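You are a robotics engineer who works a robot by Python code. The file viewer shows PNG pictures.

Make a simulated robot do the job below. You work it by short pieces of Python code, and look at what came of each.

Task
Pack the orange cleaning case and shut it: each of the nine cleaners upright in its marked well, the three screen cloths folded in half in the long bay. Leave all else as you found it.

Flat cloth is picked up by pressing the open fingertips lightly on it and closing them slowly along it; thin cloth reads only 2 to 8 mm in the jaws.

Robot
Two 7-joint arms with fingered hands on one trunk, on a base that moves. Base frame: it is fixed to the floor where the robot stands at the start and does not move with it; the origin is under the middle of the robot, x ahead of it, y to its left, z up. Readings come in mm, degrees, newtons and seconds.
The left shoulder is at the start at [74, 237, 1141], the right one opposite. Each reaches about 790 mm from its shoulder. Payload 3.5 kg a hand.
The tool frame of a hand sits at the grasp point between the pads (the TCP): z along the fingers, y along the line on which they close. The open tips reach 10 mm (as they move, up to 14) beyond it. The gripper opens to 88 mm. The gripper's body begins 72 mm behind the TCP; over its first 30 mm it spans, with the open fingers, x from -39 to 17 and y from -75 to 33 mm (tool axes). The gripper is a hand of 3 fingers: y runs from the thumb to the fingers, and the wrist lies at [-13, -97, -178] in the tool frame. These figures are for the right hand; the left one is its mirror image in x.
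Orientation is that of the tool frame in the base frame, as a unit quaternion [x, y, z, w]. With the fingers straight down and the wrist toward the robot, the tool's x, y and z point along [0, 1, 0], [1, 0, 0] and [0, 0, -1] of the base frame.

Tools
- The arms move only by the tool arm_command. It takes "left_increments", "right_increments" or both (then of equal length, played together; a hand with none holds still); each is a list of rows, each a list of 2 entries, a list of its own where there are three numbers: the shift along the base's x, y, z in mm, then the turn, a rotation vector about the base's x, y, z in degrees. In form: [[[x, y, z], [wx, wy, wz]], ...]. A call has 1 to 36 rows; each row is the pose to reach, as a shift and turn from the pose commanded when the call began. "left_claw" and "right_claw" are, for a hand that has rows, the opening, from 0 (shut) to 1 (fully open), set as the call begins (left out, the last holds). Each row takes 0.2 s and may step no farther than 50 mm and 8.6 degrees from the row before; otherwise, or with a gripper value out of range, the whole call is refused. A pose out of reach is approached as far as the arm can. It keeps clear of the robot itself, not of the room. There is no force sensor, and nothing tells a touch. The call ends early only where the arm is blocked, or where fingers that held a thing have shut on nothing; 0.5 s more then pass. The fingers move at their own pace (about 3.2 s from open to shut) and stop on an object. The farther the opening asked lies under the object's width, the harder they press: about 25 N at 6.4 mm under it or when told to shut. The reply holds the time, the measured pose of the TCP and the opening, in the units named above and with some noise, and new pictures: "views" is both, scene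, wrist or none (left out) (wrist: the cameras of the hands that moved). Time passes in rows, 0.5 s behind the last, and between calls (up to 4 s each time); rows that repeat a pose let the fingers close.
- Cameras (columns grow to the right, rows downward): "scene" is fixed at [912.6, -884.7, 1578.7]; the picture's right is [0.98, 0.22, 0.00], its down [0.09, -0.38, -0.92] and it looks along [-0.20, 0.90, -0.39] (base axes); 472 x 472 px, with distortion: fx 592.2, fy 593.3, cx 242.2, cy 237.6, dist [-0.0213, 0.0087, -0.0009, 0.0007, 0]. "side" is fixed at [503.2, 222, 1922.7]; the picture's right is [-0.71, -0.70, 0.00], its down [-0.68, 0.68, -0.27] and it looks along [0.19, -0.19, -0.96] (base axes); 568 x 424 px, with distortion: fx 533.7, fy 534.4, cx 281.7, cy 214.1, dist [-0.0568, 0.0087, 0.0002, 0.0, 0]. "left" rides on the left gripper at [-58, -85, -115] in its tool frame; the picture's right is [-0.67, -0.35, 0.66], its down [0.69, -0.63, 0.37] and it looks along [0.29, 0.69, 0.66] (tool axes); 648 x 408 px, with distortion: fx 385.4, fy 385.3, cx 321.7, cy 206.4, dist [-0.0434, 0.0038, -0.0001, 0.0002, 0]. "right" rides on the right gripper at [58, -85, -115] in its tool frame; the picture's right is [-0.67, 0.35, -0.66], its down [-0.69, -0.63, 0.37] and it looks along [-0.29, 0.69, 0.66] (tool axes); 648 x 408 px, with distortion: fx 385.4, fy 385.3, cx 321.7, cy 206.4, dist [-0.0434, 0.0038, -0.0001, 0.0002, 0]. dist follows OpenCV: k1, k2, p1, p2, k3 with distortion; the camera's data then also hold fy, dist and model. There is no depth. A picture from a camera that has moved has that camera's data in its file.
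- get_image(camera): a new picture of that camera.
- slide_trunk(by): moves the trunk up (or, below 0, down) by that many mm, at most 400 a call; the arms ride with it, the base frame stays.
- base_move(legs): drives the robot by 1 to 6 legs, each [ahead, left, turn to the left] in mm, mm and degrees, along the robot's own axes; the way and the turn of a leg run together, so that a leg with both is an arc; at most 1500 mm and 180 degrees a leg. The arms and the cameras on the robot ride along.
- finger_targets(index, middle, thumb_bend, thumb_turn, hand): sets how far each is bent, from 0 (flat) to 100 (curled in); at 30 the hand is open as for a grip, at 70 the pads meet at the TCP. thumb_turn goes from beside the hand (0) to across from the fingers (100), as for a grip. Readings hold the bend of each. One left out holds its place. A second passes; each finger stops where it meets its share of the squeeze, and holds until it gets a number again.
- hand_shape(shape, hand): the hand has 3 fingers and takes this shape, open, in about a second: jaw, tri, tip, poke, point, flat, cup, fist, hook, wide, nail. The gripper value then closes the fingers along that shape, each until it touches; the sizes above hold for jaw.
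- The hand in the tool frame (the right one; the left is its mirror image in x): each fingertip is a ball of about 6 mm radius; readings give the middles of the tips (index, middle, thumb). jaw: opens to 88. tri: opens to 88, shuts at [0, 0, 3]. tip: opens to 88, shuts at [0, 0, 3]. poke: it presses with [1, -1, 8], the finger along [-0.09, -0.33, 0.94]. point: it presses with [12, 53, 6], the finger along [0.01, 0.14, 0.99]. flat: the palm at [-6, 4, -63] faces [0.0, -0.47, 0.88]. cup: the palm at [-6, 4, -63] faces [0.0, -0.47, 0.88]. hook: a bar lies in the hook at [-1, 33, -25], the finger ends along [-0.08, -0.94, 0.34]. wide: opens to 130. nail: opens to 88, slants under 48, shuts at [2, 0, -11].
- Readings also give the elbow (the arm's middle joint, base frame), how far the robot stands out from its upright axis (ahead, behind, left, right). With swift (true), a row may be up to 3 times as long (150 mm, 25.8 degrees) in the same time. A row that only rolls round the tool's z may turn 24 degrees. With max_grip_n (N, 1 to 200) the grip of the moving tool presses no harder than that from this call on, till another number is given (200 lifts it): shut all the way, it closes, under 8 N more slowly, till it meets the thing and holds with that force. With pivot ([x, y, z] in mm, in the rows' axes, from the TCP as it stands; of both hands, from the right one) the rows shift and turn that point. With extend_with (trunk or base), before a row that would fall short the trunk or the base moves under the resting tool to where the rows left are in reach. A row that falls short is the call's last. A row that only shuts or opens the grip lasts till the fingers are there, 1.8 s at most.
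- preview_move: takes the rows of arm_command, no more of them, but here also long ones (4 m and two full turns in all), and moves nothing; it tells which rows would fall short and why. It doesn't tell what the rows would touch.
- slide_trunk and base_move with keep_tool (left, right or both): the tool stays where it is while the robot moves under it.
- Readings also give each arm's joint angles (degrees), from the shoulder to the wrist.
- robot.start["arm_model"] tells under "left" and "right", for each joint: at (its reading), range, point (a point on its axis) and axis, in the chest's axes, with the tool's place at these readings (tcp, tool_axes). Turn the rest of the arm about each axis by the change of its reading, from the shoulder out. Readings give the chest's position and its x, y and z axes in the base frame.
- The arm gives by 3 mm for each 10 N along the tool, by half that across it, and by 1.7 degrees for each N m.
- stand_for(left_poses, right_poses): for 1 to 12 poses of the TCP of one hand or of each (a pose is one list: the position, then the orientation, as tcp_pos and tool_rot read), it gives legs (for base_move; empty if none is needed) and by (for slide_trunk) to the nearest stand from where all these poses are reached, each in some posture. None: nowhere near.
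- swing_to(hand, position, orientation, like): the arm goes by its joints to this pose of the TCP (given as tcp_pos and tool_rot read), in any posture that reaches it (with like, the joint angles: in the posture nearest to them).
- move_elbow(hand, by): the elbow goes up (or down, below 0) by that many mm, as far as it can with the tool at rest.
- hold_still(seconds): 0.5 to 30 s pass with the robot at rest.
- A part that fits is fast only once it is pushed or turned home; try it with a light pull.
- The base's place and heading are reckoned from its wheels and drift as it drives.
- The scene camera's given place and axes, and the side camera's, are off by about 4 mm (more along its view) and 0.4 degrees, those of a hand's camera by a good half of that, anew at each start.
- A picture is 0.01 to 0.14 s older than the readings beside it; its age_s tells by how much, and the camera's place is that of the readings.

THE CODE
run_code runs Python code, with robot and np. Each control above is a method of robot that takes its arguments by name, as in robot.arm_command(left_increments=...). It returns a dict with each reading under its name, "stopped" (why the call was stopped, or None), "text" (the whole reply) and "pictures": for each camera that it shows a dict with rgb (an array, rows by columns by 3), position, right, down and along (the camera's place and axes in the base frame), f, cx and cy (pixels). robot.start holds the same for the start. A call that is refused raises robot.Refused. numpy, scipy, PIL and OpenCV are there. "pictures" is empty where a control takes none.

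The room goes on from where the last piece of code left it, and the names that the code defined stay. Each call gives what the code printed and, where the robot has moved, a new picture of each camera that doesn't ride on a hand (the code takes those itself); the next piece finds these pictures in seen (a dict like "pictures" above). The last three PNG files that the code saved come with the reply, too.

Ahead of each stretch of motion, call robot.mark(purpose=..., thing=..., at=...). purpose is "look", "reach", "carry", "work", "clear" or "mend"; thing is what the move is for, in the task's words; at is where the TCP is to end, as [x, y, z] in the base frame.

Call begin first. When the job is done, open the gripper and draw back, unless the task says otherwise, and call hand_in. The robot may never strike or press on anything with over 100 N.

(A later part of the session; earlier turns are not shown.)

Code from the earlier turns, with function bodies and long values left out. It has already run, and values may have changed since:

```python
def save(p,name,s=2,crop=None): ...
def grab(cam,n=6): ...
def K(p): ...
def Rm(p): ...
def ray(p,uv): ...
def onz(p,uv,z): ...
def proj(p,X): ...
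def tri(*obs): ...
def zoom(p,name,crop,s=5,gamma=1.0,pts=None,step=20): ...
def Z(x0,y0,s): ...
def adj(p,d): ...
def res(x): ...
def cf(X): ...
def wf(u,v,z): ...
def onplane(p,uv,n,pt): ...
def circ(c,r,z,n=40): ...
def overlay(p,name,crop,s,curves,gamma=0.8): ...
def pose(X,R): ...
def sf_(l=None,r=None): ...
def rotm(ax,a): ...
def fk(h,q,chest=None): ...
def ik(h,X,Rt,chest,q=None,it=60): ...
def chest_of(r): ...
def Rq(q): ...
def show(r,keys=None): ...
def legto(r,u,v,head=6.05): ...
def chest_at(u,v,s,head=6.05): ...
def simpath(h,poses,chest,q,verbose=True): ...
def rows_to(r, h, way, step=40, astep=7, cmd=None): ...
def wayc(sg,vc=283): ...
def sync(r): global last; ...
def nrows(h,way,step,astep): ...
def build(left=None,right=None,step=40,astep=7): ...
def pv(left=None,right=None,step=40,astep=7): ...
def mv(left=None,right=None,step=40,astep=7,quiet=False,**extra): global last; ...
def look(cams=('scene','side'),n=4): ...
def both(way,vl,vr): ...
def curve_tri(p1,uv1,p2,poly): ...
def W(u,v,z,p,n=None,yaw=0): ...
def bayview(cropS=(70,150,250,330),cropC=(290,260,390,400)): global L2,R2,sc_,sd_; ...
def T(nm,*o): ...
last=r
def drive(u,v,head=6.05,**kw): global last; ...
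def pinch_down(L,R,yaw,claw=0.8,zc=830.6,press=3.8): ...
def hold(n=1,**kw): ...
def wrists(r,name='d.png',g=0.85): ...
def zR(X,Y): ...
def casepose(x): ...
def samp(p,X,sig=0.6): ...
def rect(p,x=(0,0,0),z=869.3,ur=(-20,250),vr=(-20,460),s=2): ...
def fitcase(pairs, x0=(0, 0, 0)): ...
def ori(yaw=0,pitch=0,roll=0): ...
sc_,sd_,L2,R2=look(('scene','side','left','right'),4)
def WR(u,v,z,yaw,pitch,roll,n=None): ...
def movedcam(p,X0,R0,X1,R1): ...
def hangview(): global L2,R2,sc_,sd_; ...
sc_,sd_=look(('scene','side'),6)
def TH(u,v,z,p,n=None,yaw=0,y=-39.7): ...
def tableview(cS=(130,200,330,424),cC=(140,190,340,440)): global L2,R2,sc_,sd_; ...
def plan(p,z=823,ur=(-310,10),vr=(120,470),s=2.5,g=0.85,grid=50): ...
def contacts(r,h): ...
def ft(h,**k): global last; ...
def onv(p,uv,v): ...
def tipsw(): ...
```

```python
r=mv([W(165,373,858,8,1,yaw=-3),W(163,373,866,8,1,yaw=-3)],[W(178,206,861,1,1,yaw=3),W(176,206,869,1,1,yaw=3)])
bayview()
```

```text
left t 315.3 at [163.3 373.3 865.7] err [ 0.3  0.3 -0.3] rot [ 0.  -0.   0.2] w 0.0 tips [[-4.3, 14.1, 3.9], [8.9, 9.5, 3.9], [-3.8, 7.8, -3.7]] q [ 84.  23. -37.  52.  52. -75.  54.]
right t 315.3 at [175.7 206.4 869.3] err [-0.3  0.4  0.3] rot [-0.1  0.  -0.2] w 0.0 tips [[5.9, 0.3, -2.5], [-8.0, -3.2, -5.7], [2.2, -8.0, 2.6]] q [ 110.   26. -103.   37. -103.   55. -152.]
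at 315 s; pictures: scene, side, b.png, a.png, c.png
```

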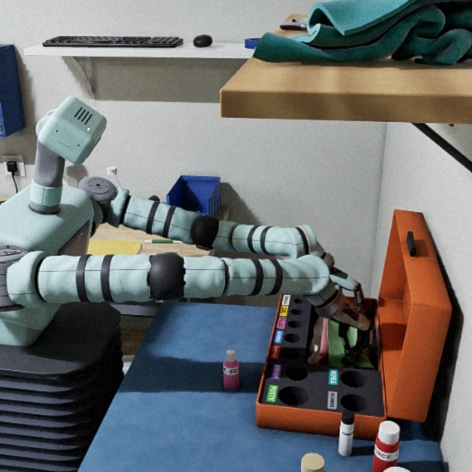

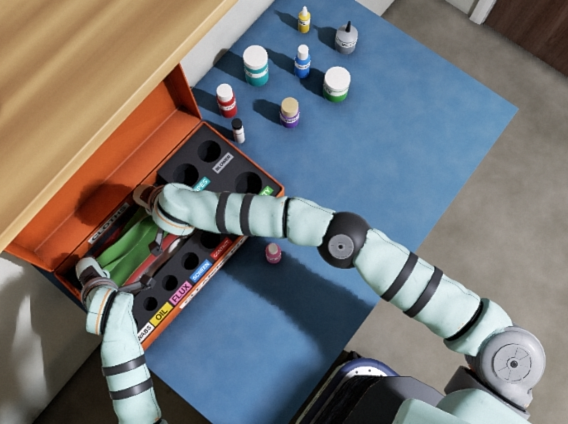

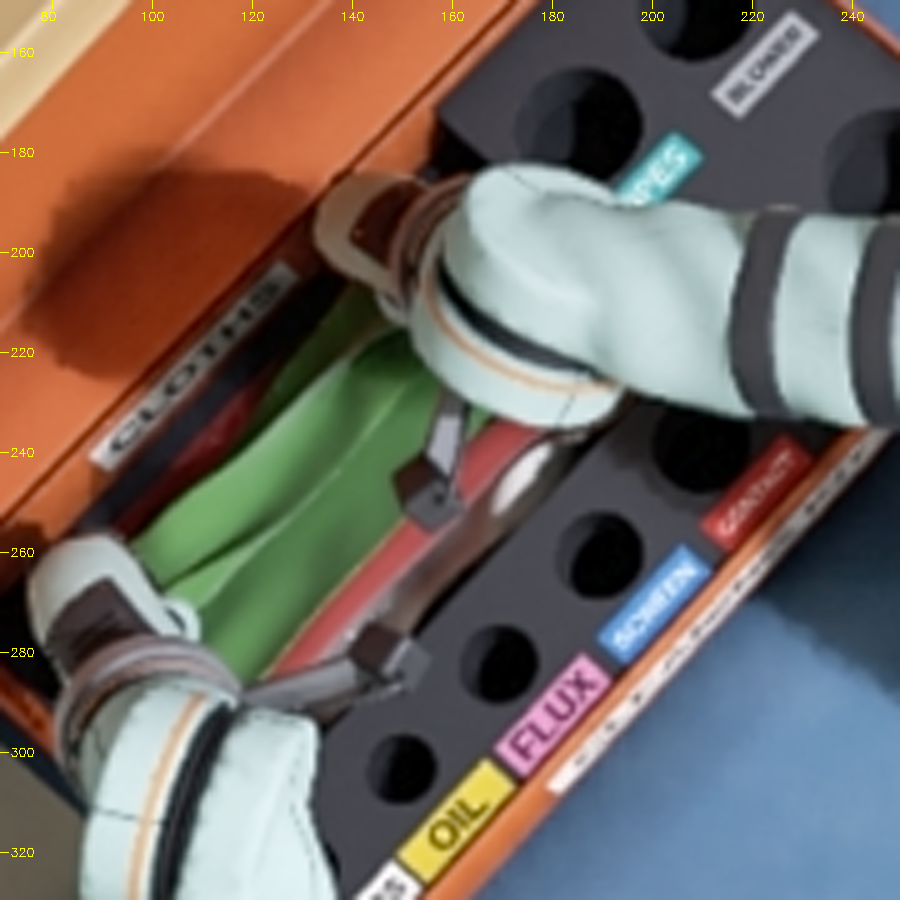

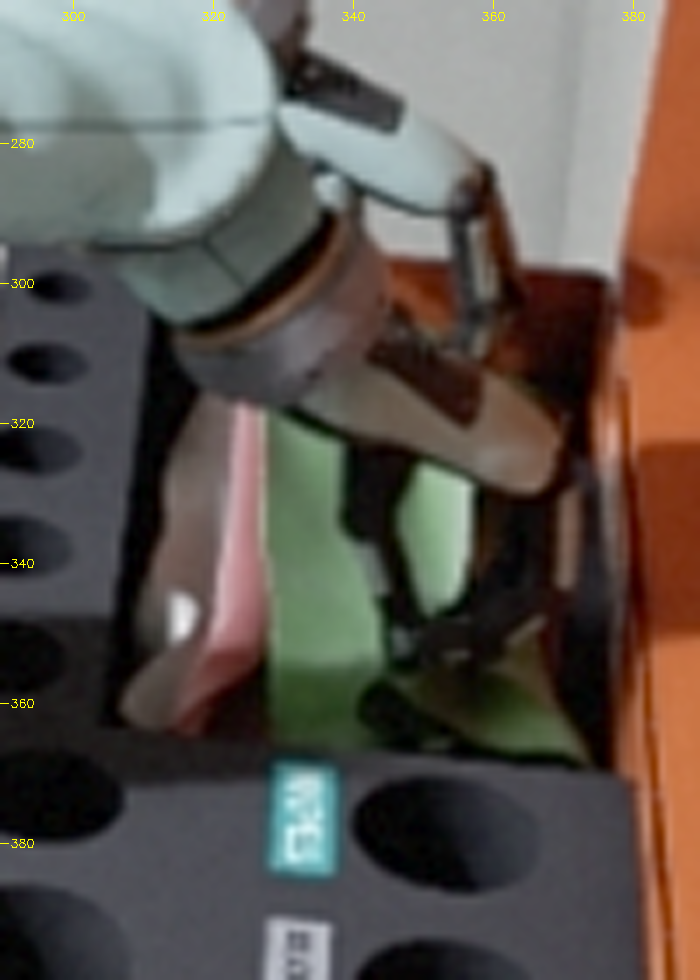

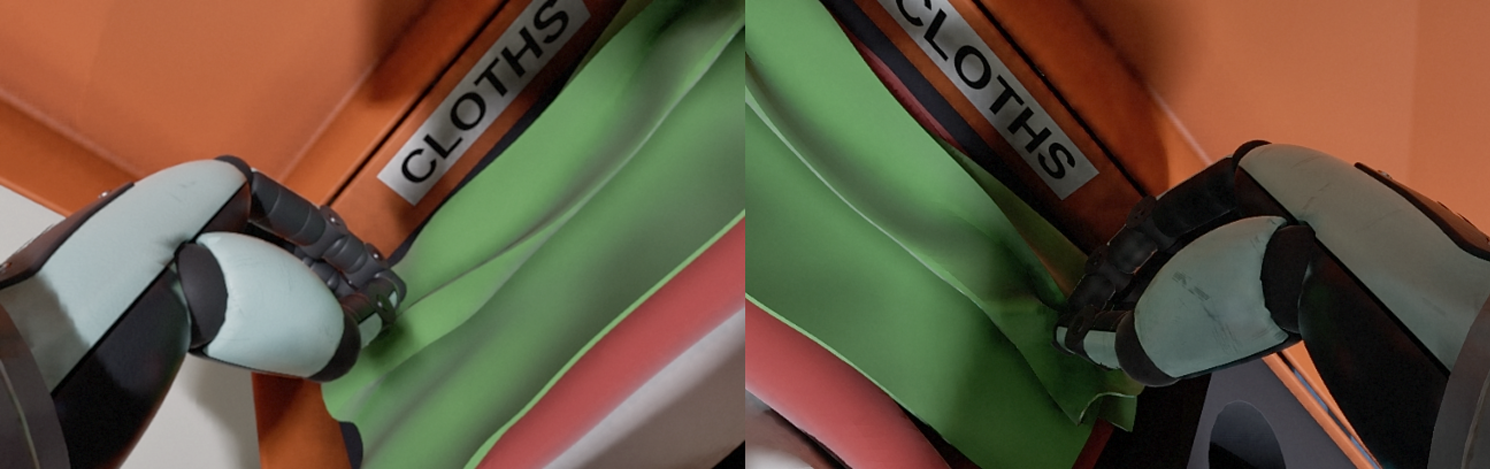

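```python
ims=[plan(p,z=853,ur=(70,245),vr=(140,440),s=2.6,g=0.6,grid=20) for p in (L2,R2,sd_,sc_)]
im=np.concatenate([np.concatenate(ims[:2],1),np.concatenate(ims[2:],1)],0);save(im,'a.png',1)
zoom(R2,'b.png',(180,160,420,408),3.8,0.45);zoom(sc_,'c.png',(315,320,385,378),13,0.5,step=5)
```

```text
at 315 s; pictures: a.png, b.png, c.png
```

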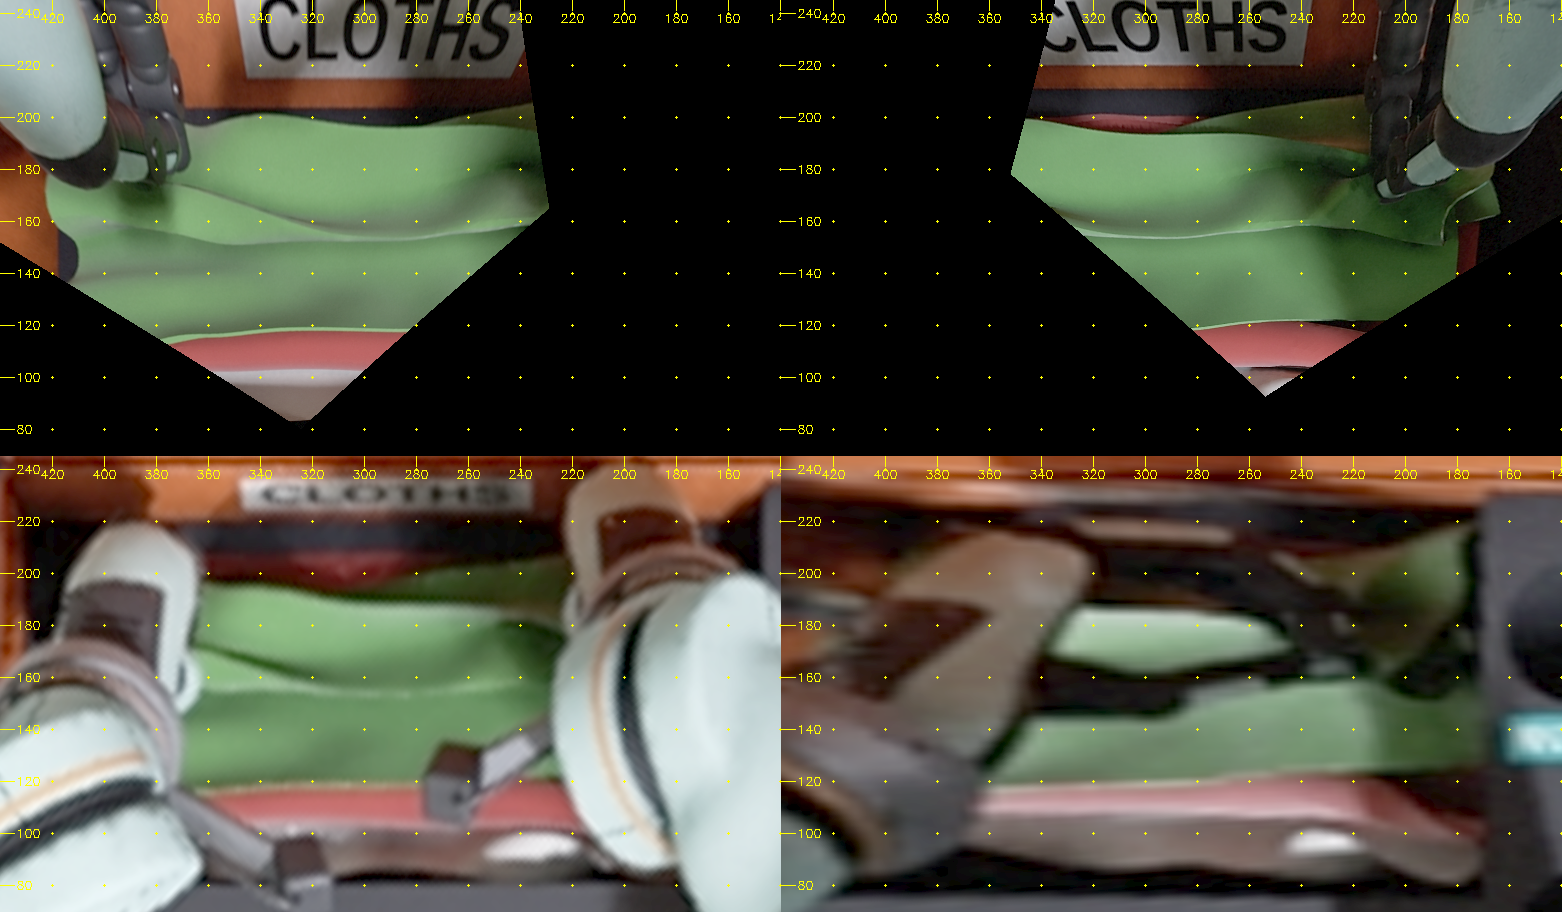

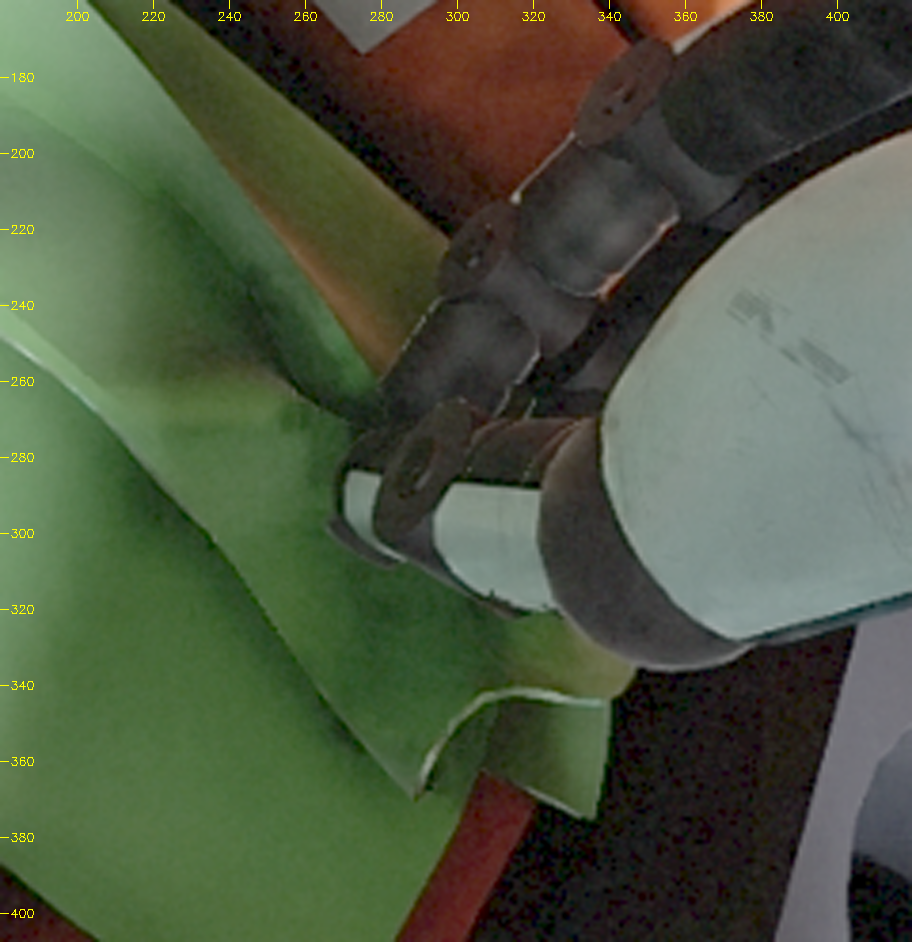

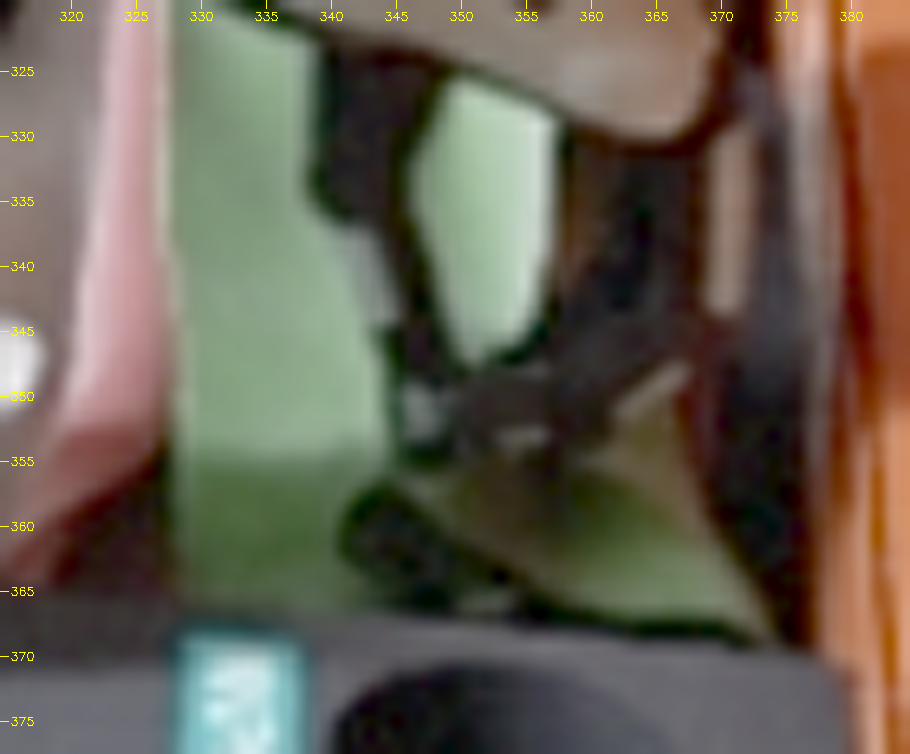

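```python
r=mv([W(170,362,877,5,1,yaw=-5)])
ft('left',index=44,middle=44,thumb_bend=69)
r=mv([W(173,362,864,4,1,yaw=-5),W(173,362,853,4,2,yaw=-5)])
tipsw()
ft('left',index=60,middle=60)
tipsw()
bayview()
zoom(L2,'b.png',(250,150,480,380),4,0.55)
```

```text
left t 316.8 at [170.5 362.  877.5] err [0.5 0.  0.5] rot [ 0.1 -0.2 -0. ] w 0.0 tips [[-4.3, 14.1, 3.9], [8.9, 9.5, 3.9], [-3.8, 7.8, -3.7]] q [ 90.  20. -36.  43.  56. -74.  47.]
left None [44.0, 45.0, 69.0, 100.0] [[-5.7, 33.8, 3.9], [9.0, 34.3, 4.2], [-1.7, -8.0, 3.0]] [170.4 362.1 877.4] [0.4 0.1 0.4]
left t 318.7 at [173.5 362.  853.1] err [0.5 0.  0.1] rot [-0.1 -0.1 -0. ] w 27.3 tips [[-5.7, 33.8, 3.9], [11.2, 34.6, 3.1], [-1.7, -8.0, 3.0]] q [ 90.  18. -36.  37.  55. -70.  44.]
left [[206.8, 353.3, 851.6], [209.1, 370.1, 852.4], [165.6, 361.0, 849.5]]
right [[175.5, 212.2, 871.8], [172.7, 198.2, 875.0], [167.5, 208.1, 866.6]]
left None [60.0, 59.0, 69.0, 100.0] [[-4.4, 17.0, 2.8], [8.7, 17.2, 3.2], [-1.7, -8.0, 3.0]] [173.6 362.  853.5] [0.6 0.  0.5]
left [[190.3, 356.1, 852.0], [191.7, 369.1, 851.6], [165.7, 361.0, 849.9]]
right [[175.5, 212.1, 871.8], [172.7, 198.1, 875.0], [167.5, 208.0, 866.6]]
at 320 s; pictures: scene, side, a.png, c.png, b.png
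```

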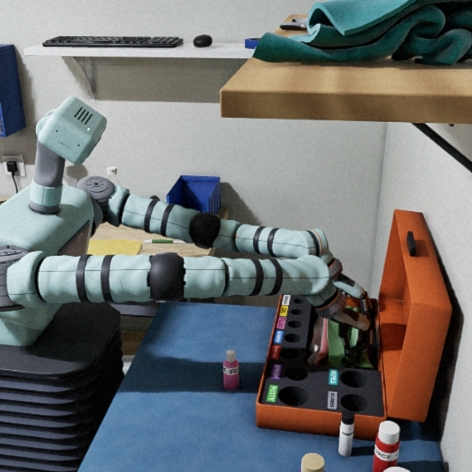

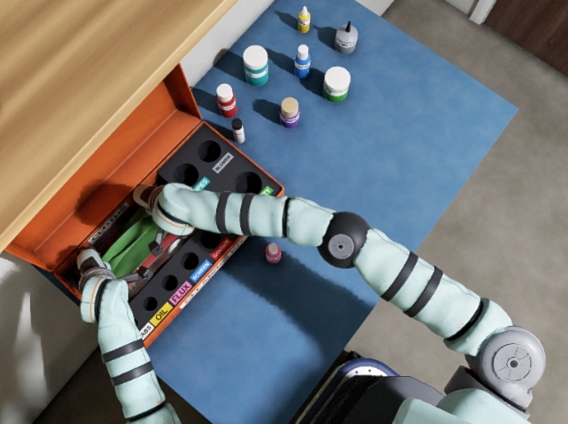

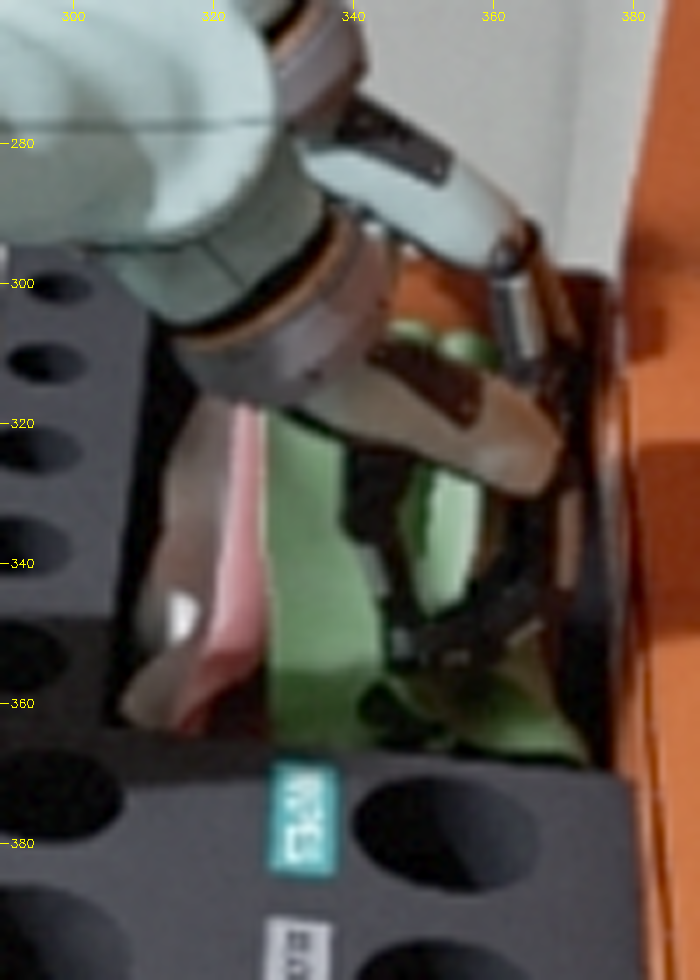

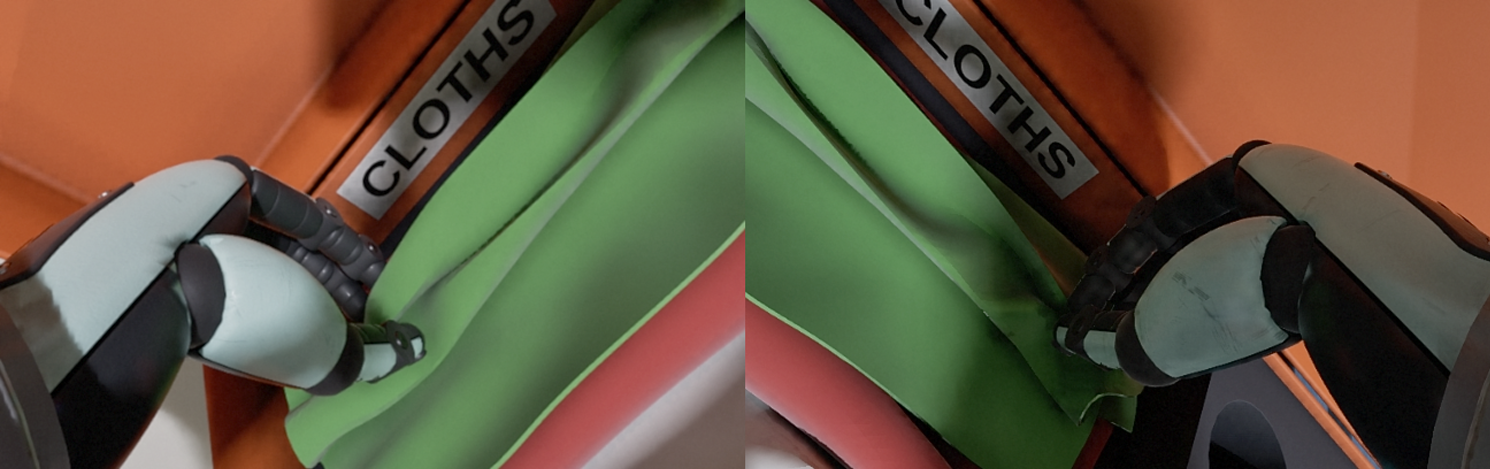

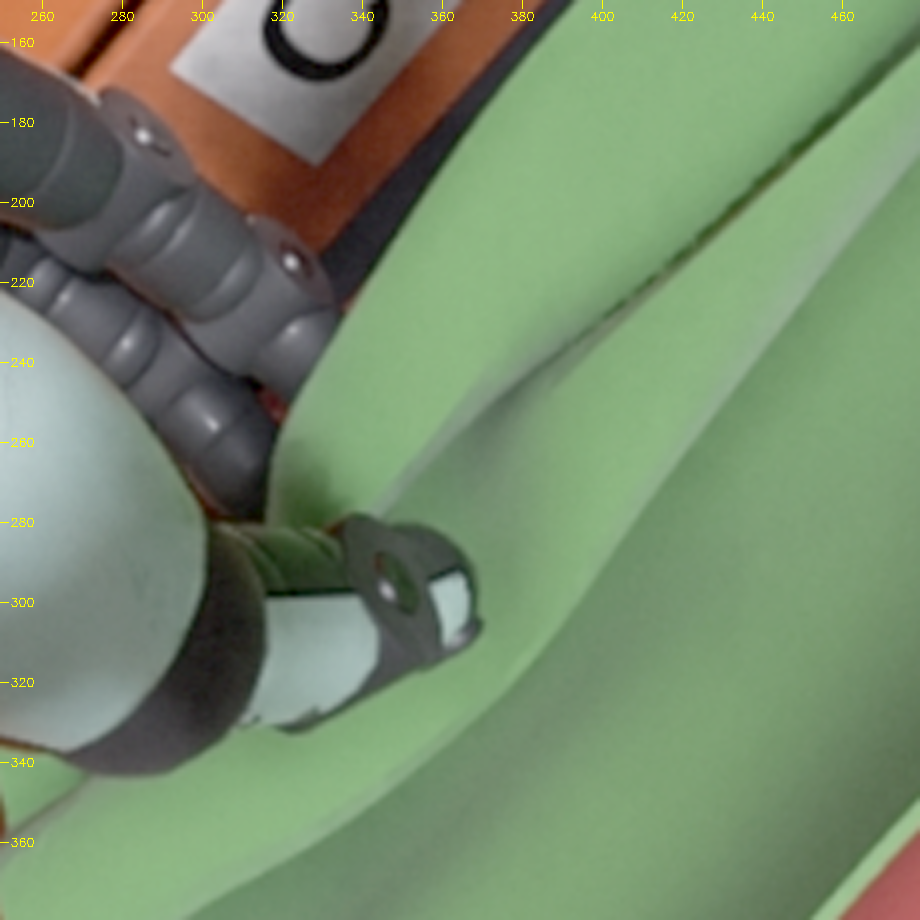

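```python
r=mv([W(175,362,855,4,5,yaw=-5)],left_claw=0)
r=mv([W(170,362,872,4,2,yaw=-5),W(163,362,888,4,2,yaw=-5)],[W(173,206,876,1,2,yaw=3),W(165,206,888,1,2,yaw=3)])
bayview()
```

```text
left t 321.8 at [175.4 361.5 854.9] err [ 0.4 -0.5 -0.1] rot [-0.1 -0.2 -0. ] w 0.0 tips [[-6.8, 7.4, 4.1], [5.5, 5.2, 4.4], [-1.9, -3.6, 4.0]] q [ 90.  17. -36.  35.  55. -69.  43.]
left t 323.2 at [163.2 362.7 888.1] err [0.2 0.7 0.1] rot [-0.1 -0.2 -0. ] w 0.0 tips [[-6.8, 7.4, 4.1], [5.5, 5.2, 4.4], [-1.9, -3.6, 4.0]] q [ 89.  20. -34.  46.  57. -79.  48.]
right t 323.2 at [164.5 206.1 887.7] err [-0.5  0.  -0.3] rot [-0.1  0.  -0.2] w 0.0 tips [[5.9, 0.3, -2.5], [-8.0, -3.2, -5.7], [2.2, -8.0, 2.6]] q [ 113.   30. -104.   46. -104.   56. -148.]
at 324 s; pictures: scene, side, b.png, a.png, c.png
```

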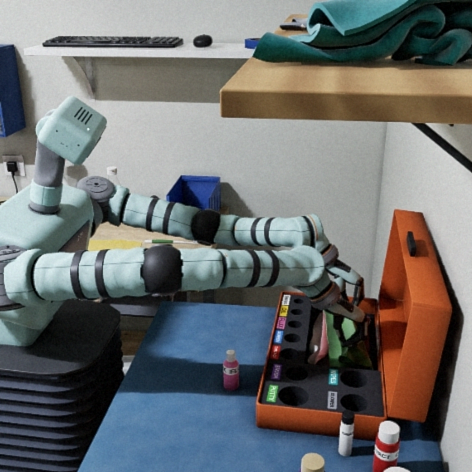

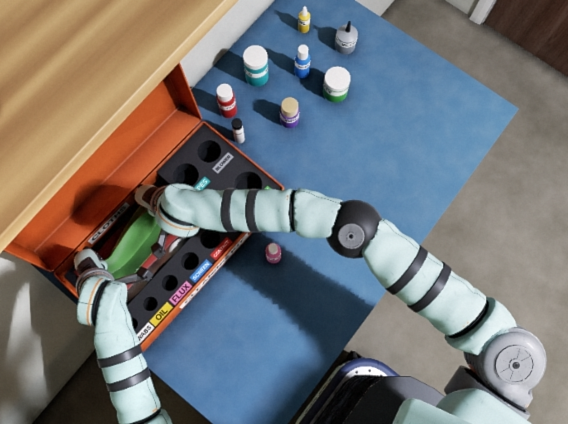

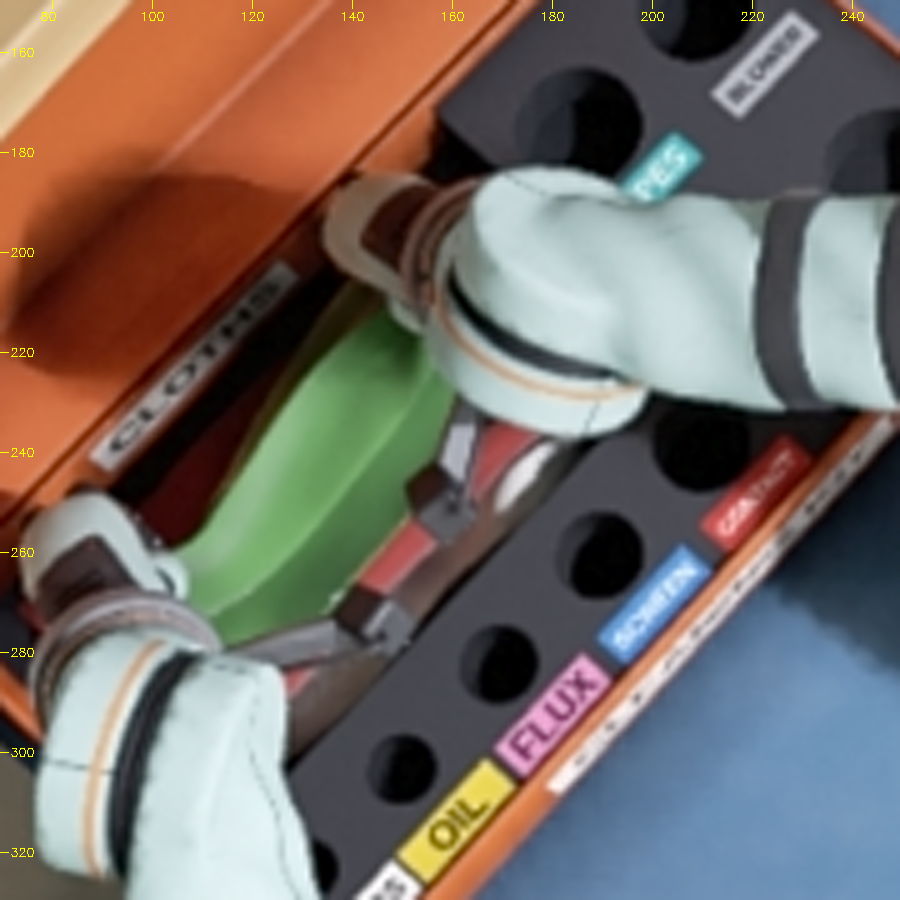

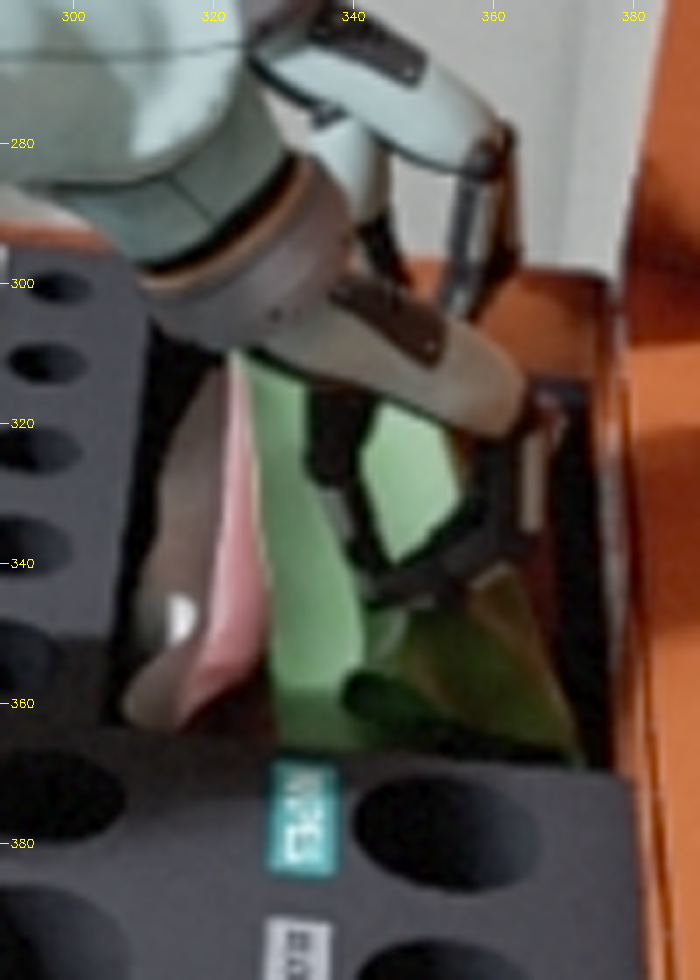

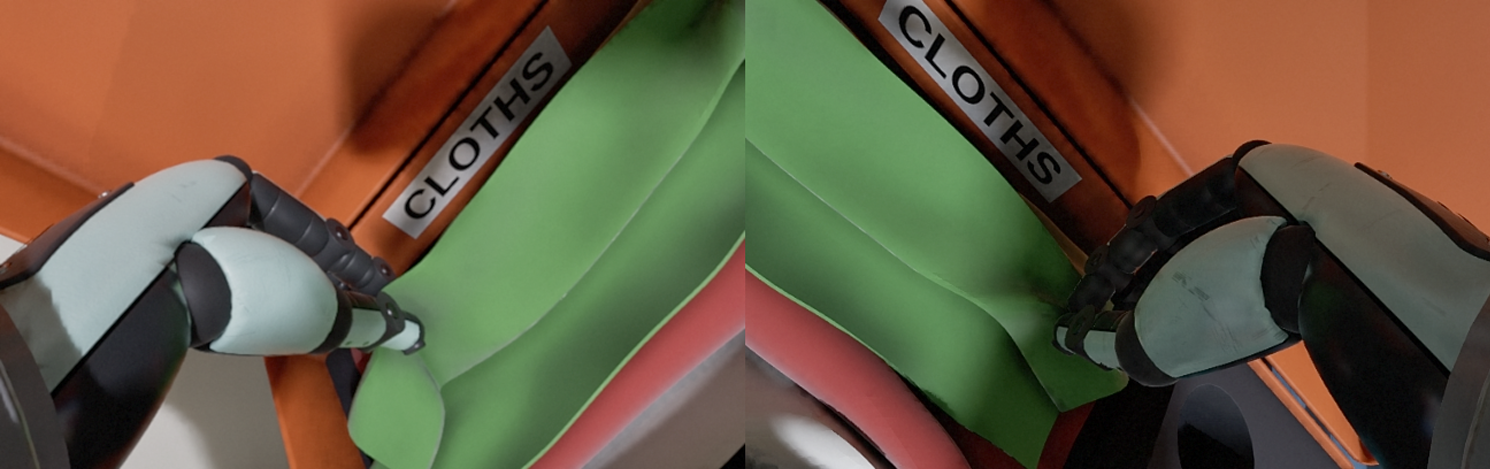

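```python
r=mv([W(150,363,925,5,3,yaw=-5),W(135,364,968,6,4,yaw=-5)],[W(150,205,925,3,3,yaw=3),W(135,204,968,5,4,yaw=3)])
bayview(cropC=(280,250,390,390))
```

```text
left t 326.1 at [134.2 364.1 967.8] err [-0.8  0.  -0.2] rot [-0.1  0.  -0. ] w 0.0 tips [[-6.8, 7.4, 4.1], [5.5, 5.2, 4.4], [-1.9, -3.6, 4.0]] q [ 90.  26. -32.  61.  64. -95.  59.]
right t 326.1 at [134.8 204.3 968.1] err [-0.2  0.3  0.1] rot [ 0.1  0.1 -0.1] w 0.0 tips [[4.7, -0.6, -2.6], [-8.0, -3.2, -5.7], [1.2, -7.6, 1.7]] q [ 123.   40. -106.   64. -110.   59. -137.]
at 326 s; pictures: scene, side, b.png, a.png, c.png
```

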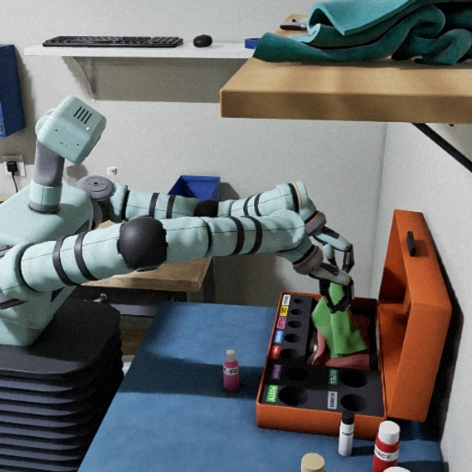

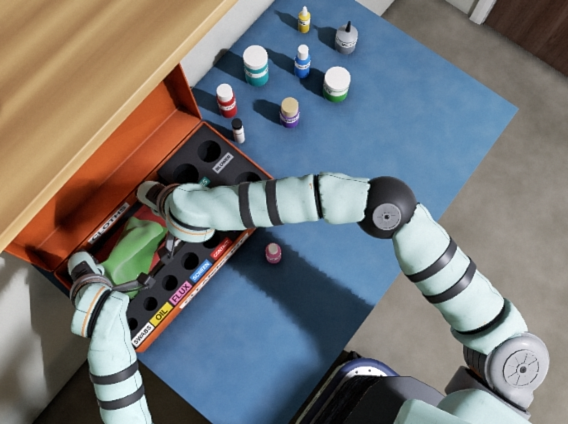

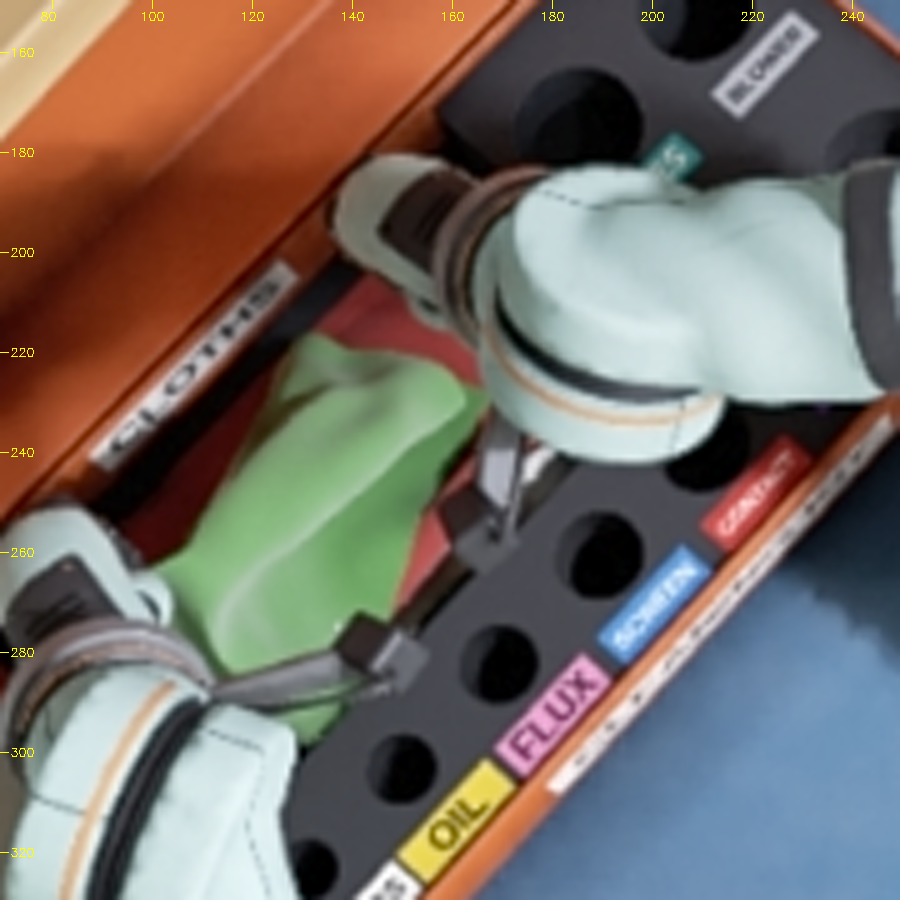

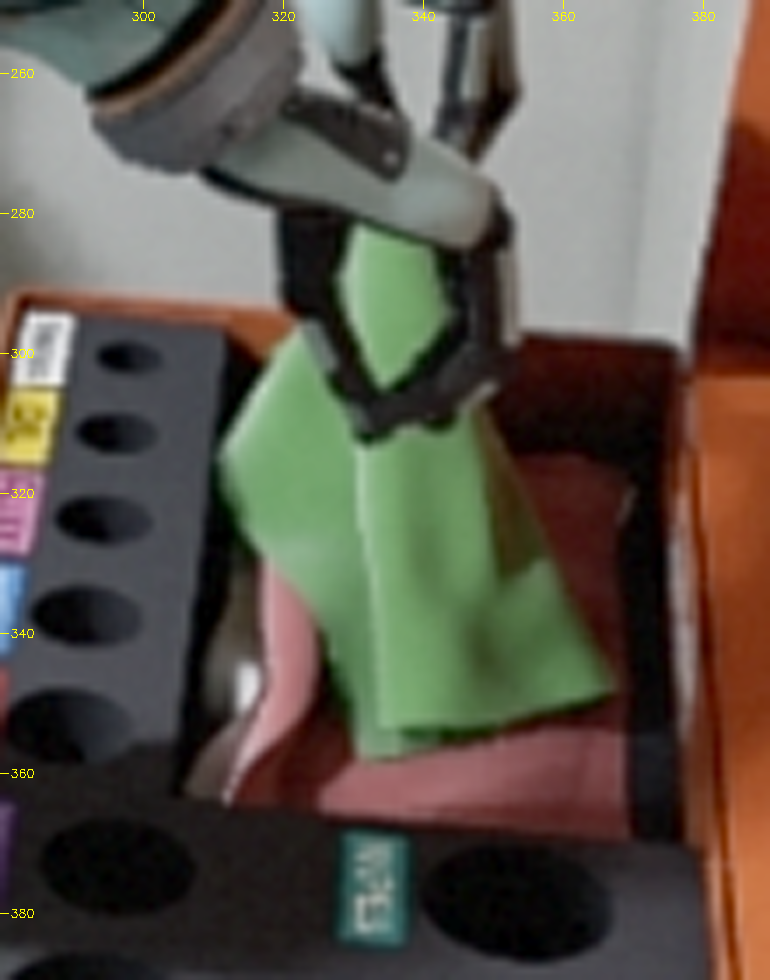

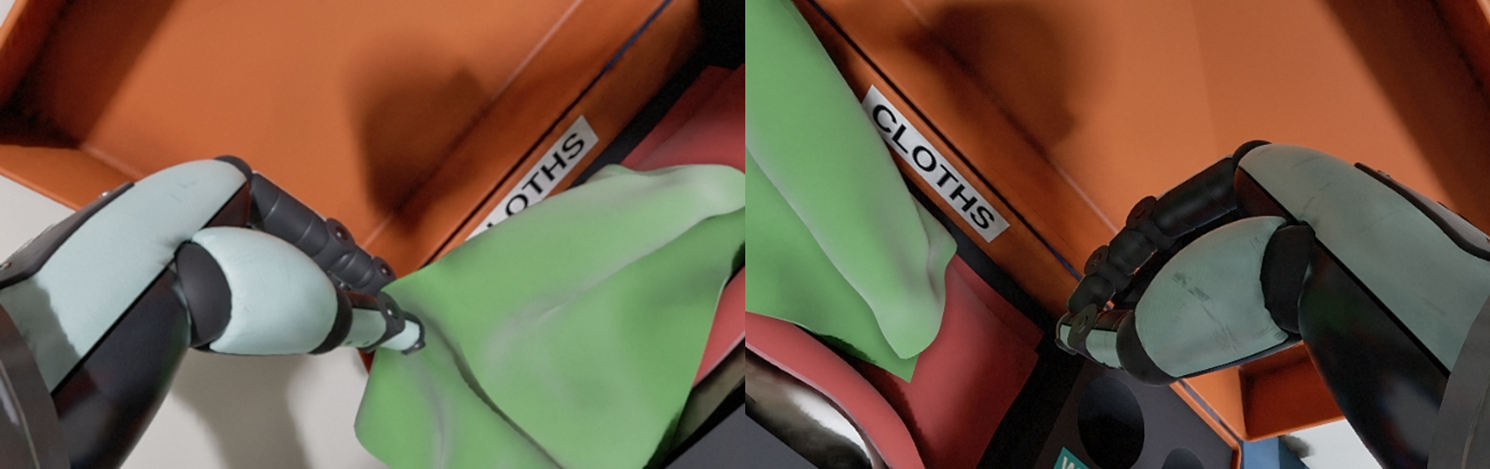

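```python
r=mv([W(145,362,930,5,2,yaw=-5),W(160,358,888,4,4,yaw=-5)],[W(150,190,945,3,2,yaw=3),W(165,185,915,2,4,yaw=3)],right_claw=0.42)
bayview(cropC=(280,270,390,390))
ims=[plan(p,z=853,ur=(70,245),vr=(140,440),s=2.6,g=0.6,grid=20) for p in (L2,R2,sd_,sc_)]
im=np.concatenate([np.concatenate(ims[:2],1),np.concatenate(ims[2:],1)],0);save(im,'b.png',1)
```

```text
left t 327.7 at [160.1 358.2 888. ] err [0.1 0.2 0. ] rot [ 0.2 -0.1 -0.1] w 0.0 tips [[-6.8, 7.4, 4.1], [5.5, 5.2, 4.4], [-1.9, -3.6, 4.0]] q [ 89.  20. -35.  47.  58. -79.  50.]
right t 327.7 at [165.  185.1 914.8] err [ 0.   0.1 -0.2] rot [-0.1 -0.1 -0.2] w 35.9 tips [[4.7, 23.4, 2.8], [-9.7, 23.9, 4.1], [-0.4, -24.8, 1.6]] q [ 115.   34. -104.   50. -105.   56. -148.]
at 328 s; pictures: scene, side, a.png, c.png, b.png
```

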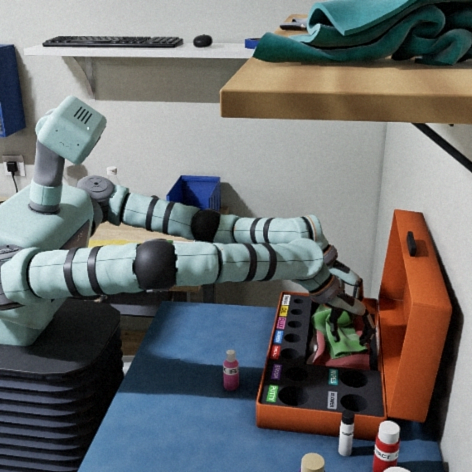

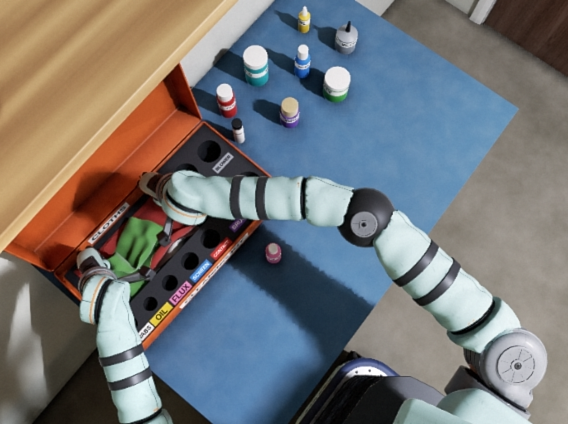

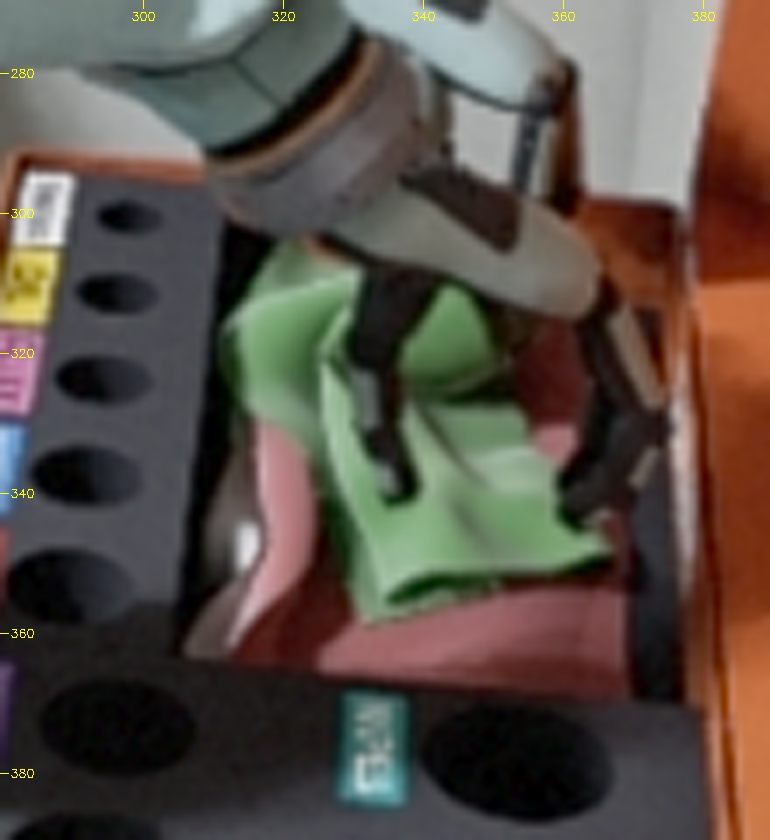

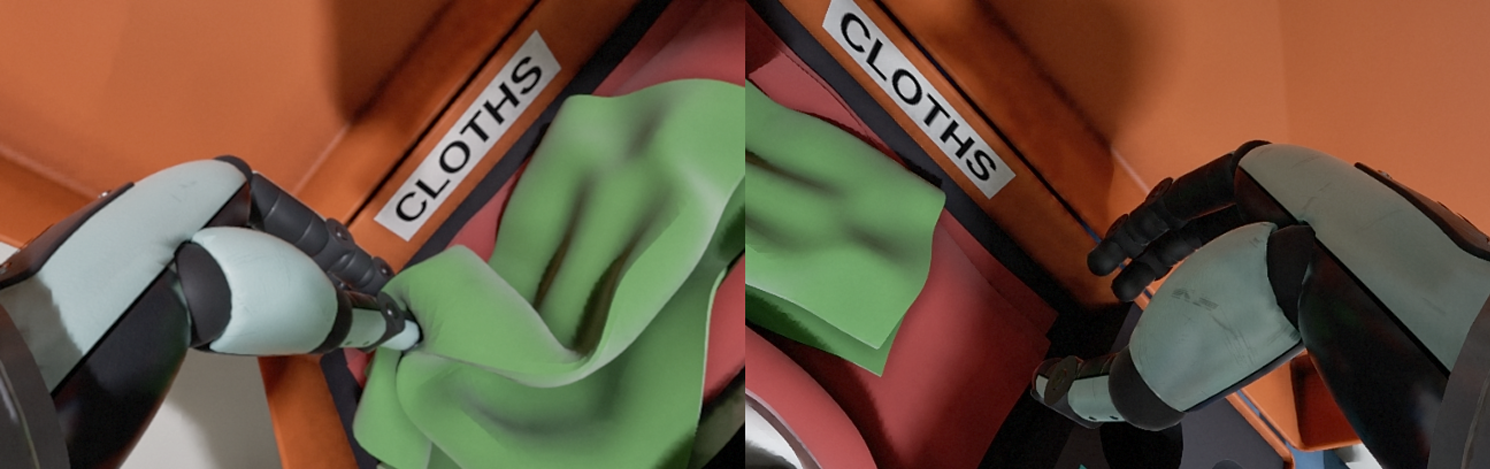

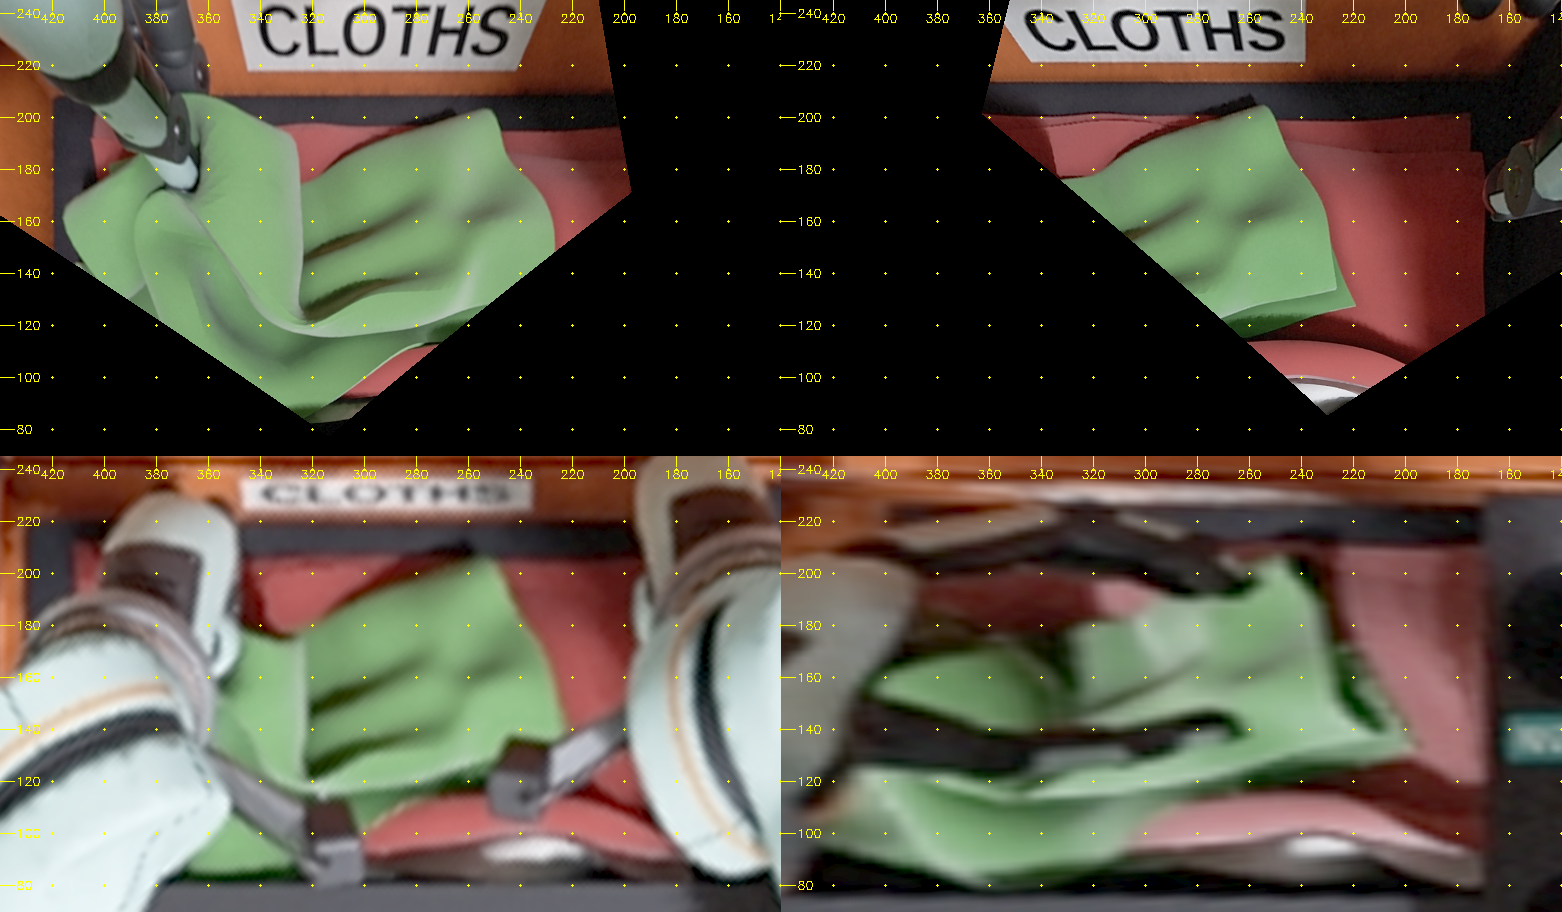

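```python
r=mv([W(158,376,895,4,3,yaw=-14),W(158,376,895,4,2,yaw=-14)],[W(160,250,878,1,3,yaw=16),W(160,253,854,0.5,2,yaw=16)],right_claw=0.47)
tipsw()
bayview(cropC=(280,270,390,390))
```

```text
left t 329.9 at [158.  376.4 895.5] err [-0.   0.4  0.5] rot [0.2 0.1 0. ] w 0.0 tips [[-6.8, 7.4, 4.1], [5.5, 5.2, 4.4], [-3.1, -3.8, 4.4]] q [ 88.  24. -32.  48.  64. -78.  36.]
right t 329.9 at [159.6 253.1 853.6] err [-0.5  0.1 -0.4] rot [0.1 0.  0.1] w 40.6 tips [[5.2, 25.7, 3.5], [-8.9, 27.2, 4.0], [-0.2, -26.5, 1.9]] q [ 107.   22.  -99.   36.  -98.   51. -165.]
left [[163.8, 368.0, 891.9], [164.6, 380.4, 891.5], [153.9, 374.3, 890.8]]
right [[182.8, 265.2, 850.3], [188.2, 252.1, 849.8], [134.2, 245.6, 851.5]]
at 330 s; pictures: scene, side, b.png, a.png, c.png
```

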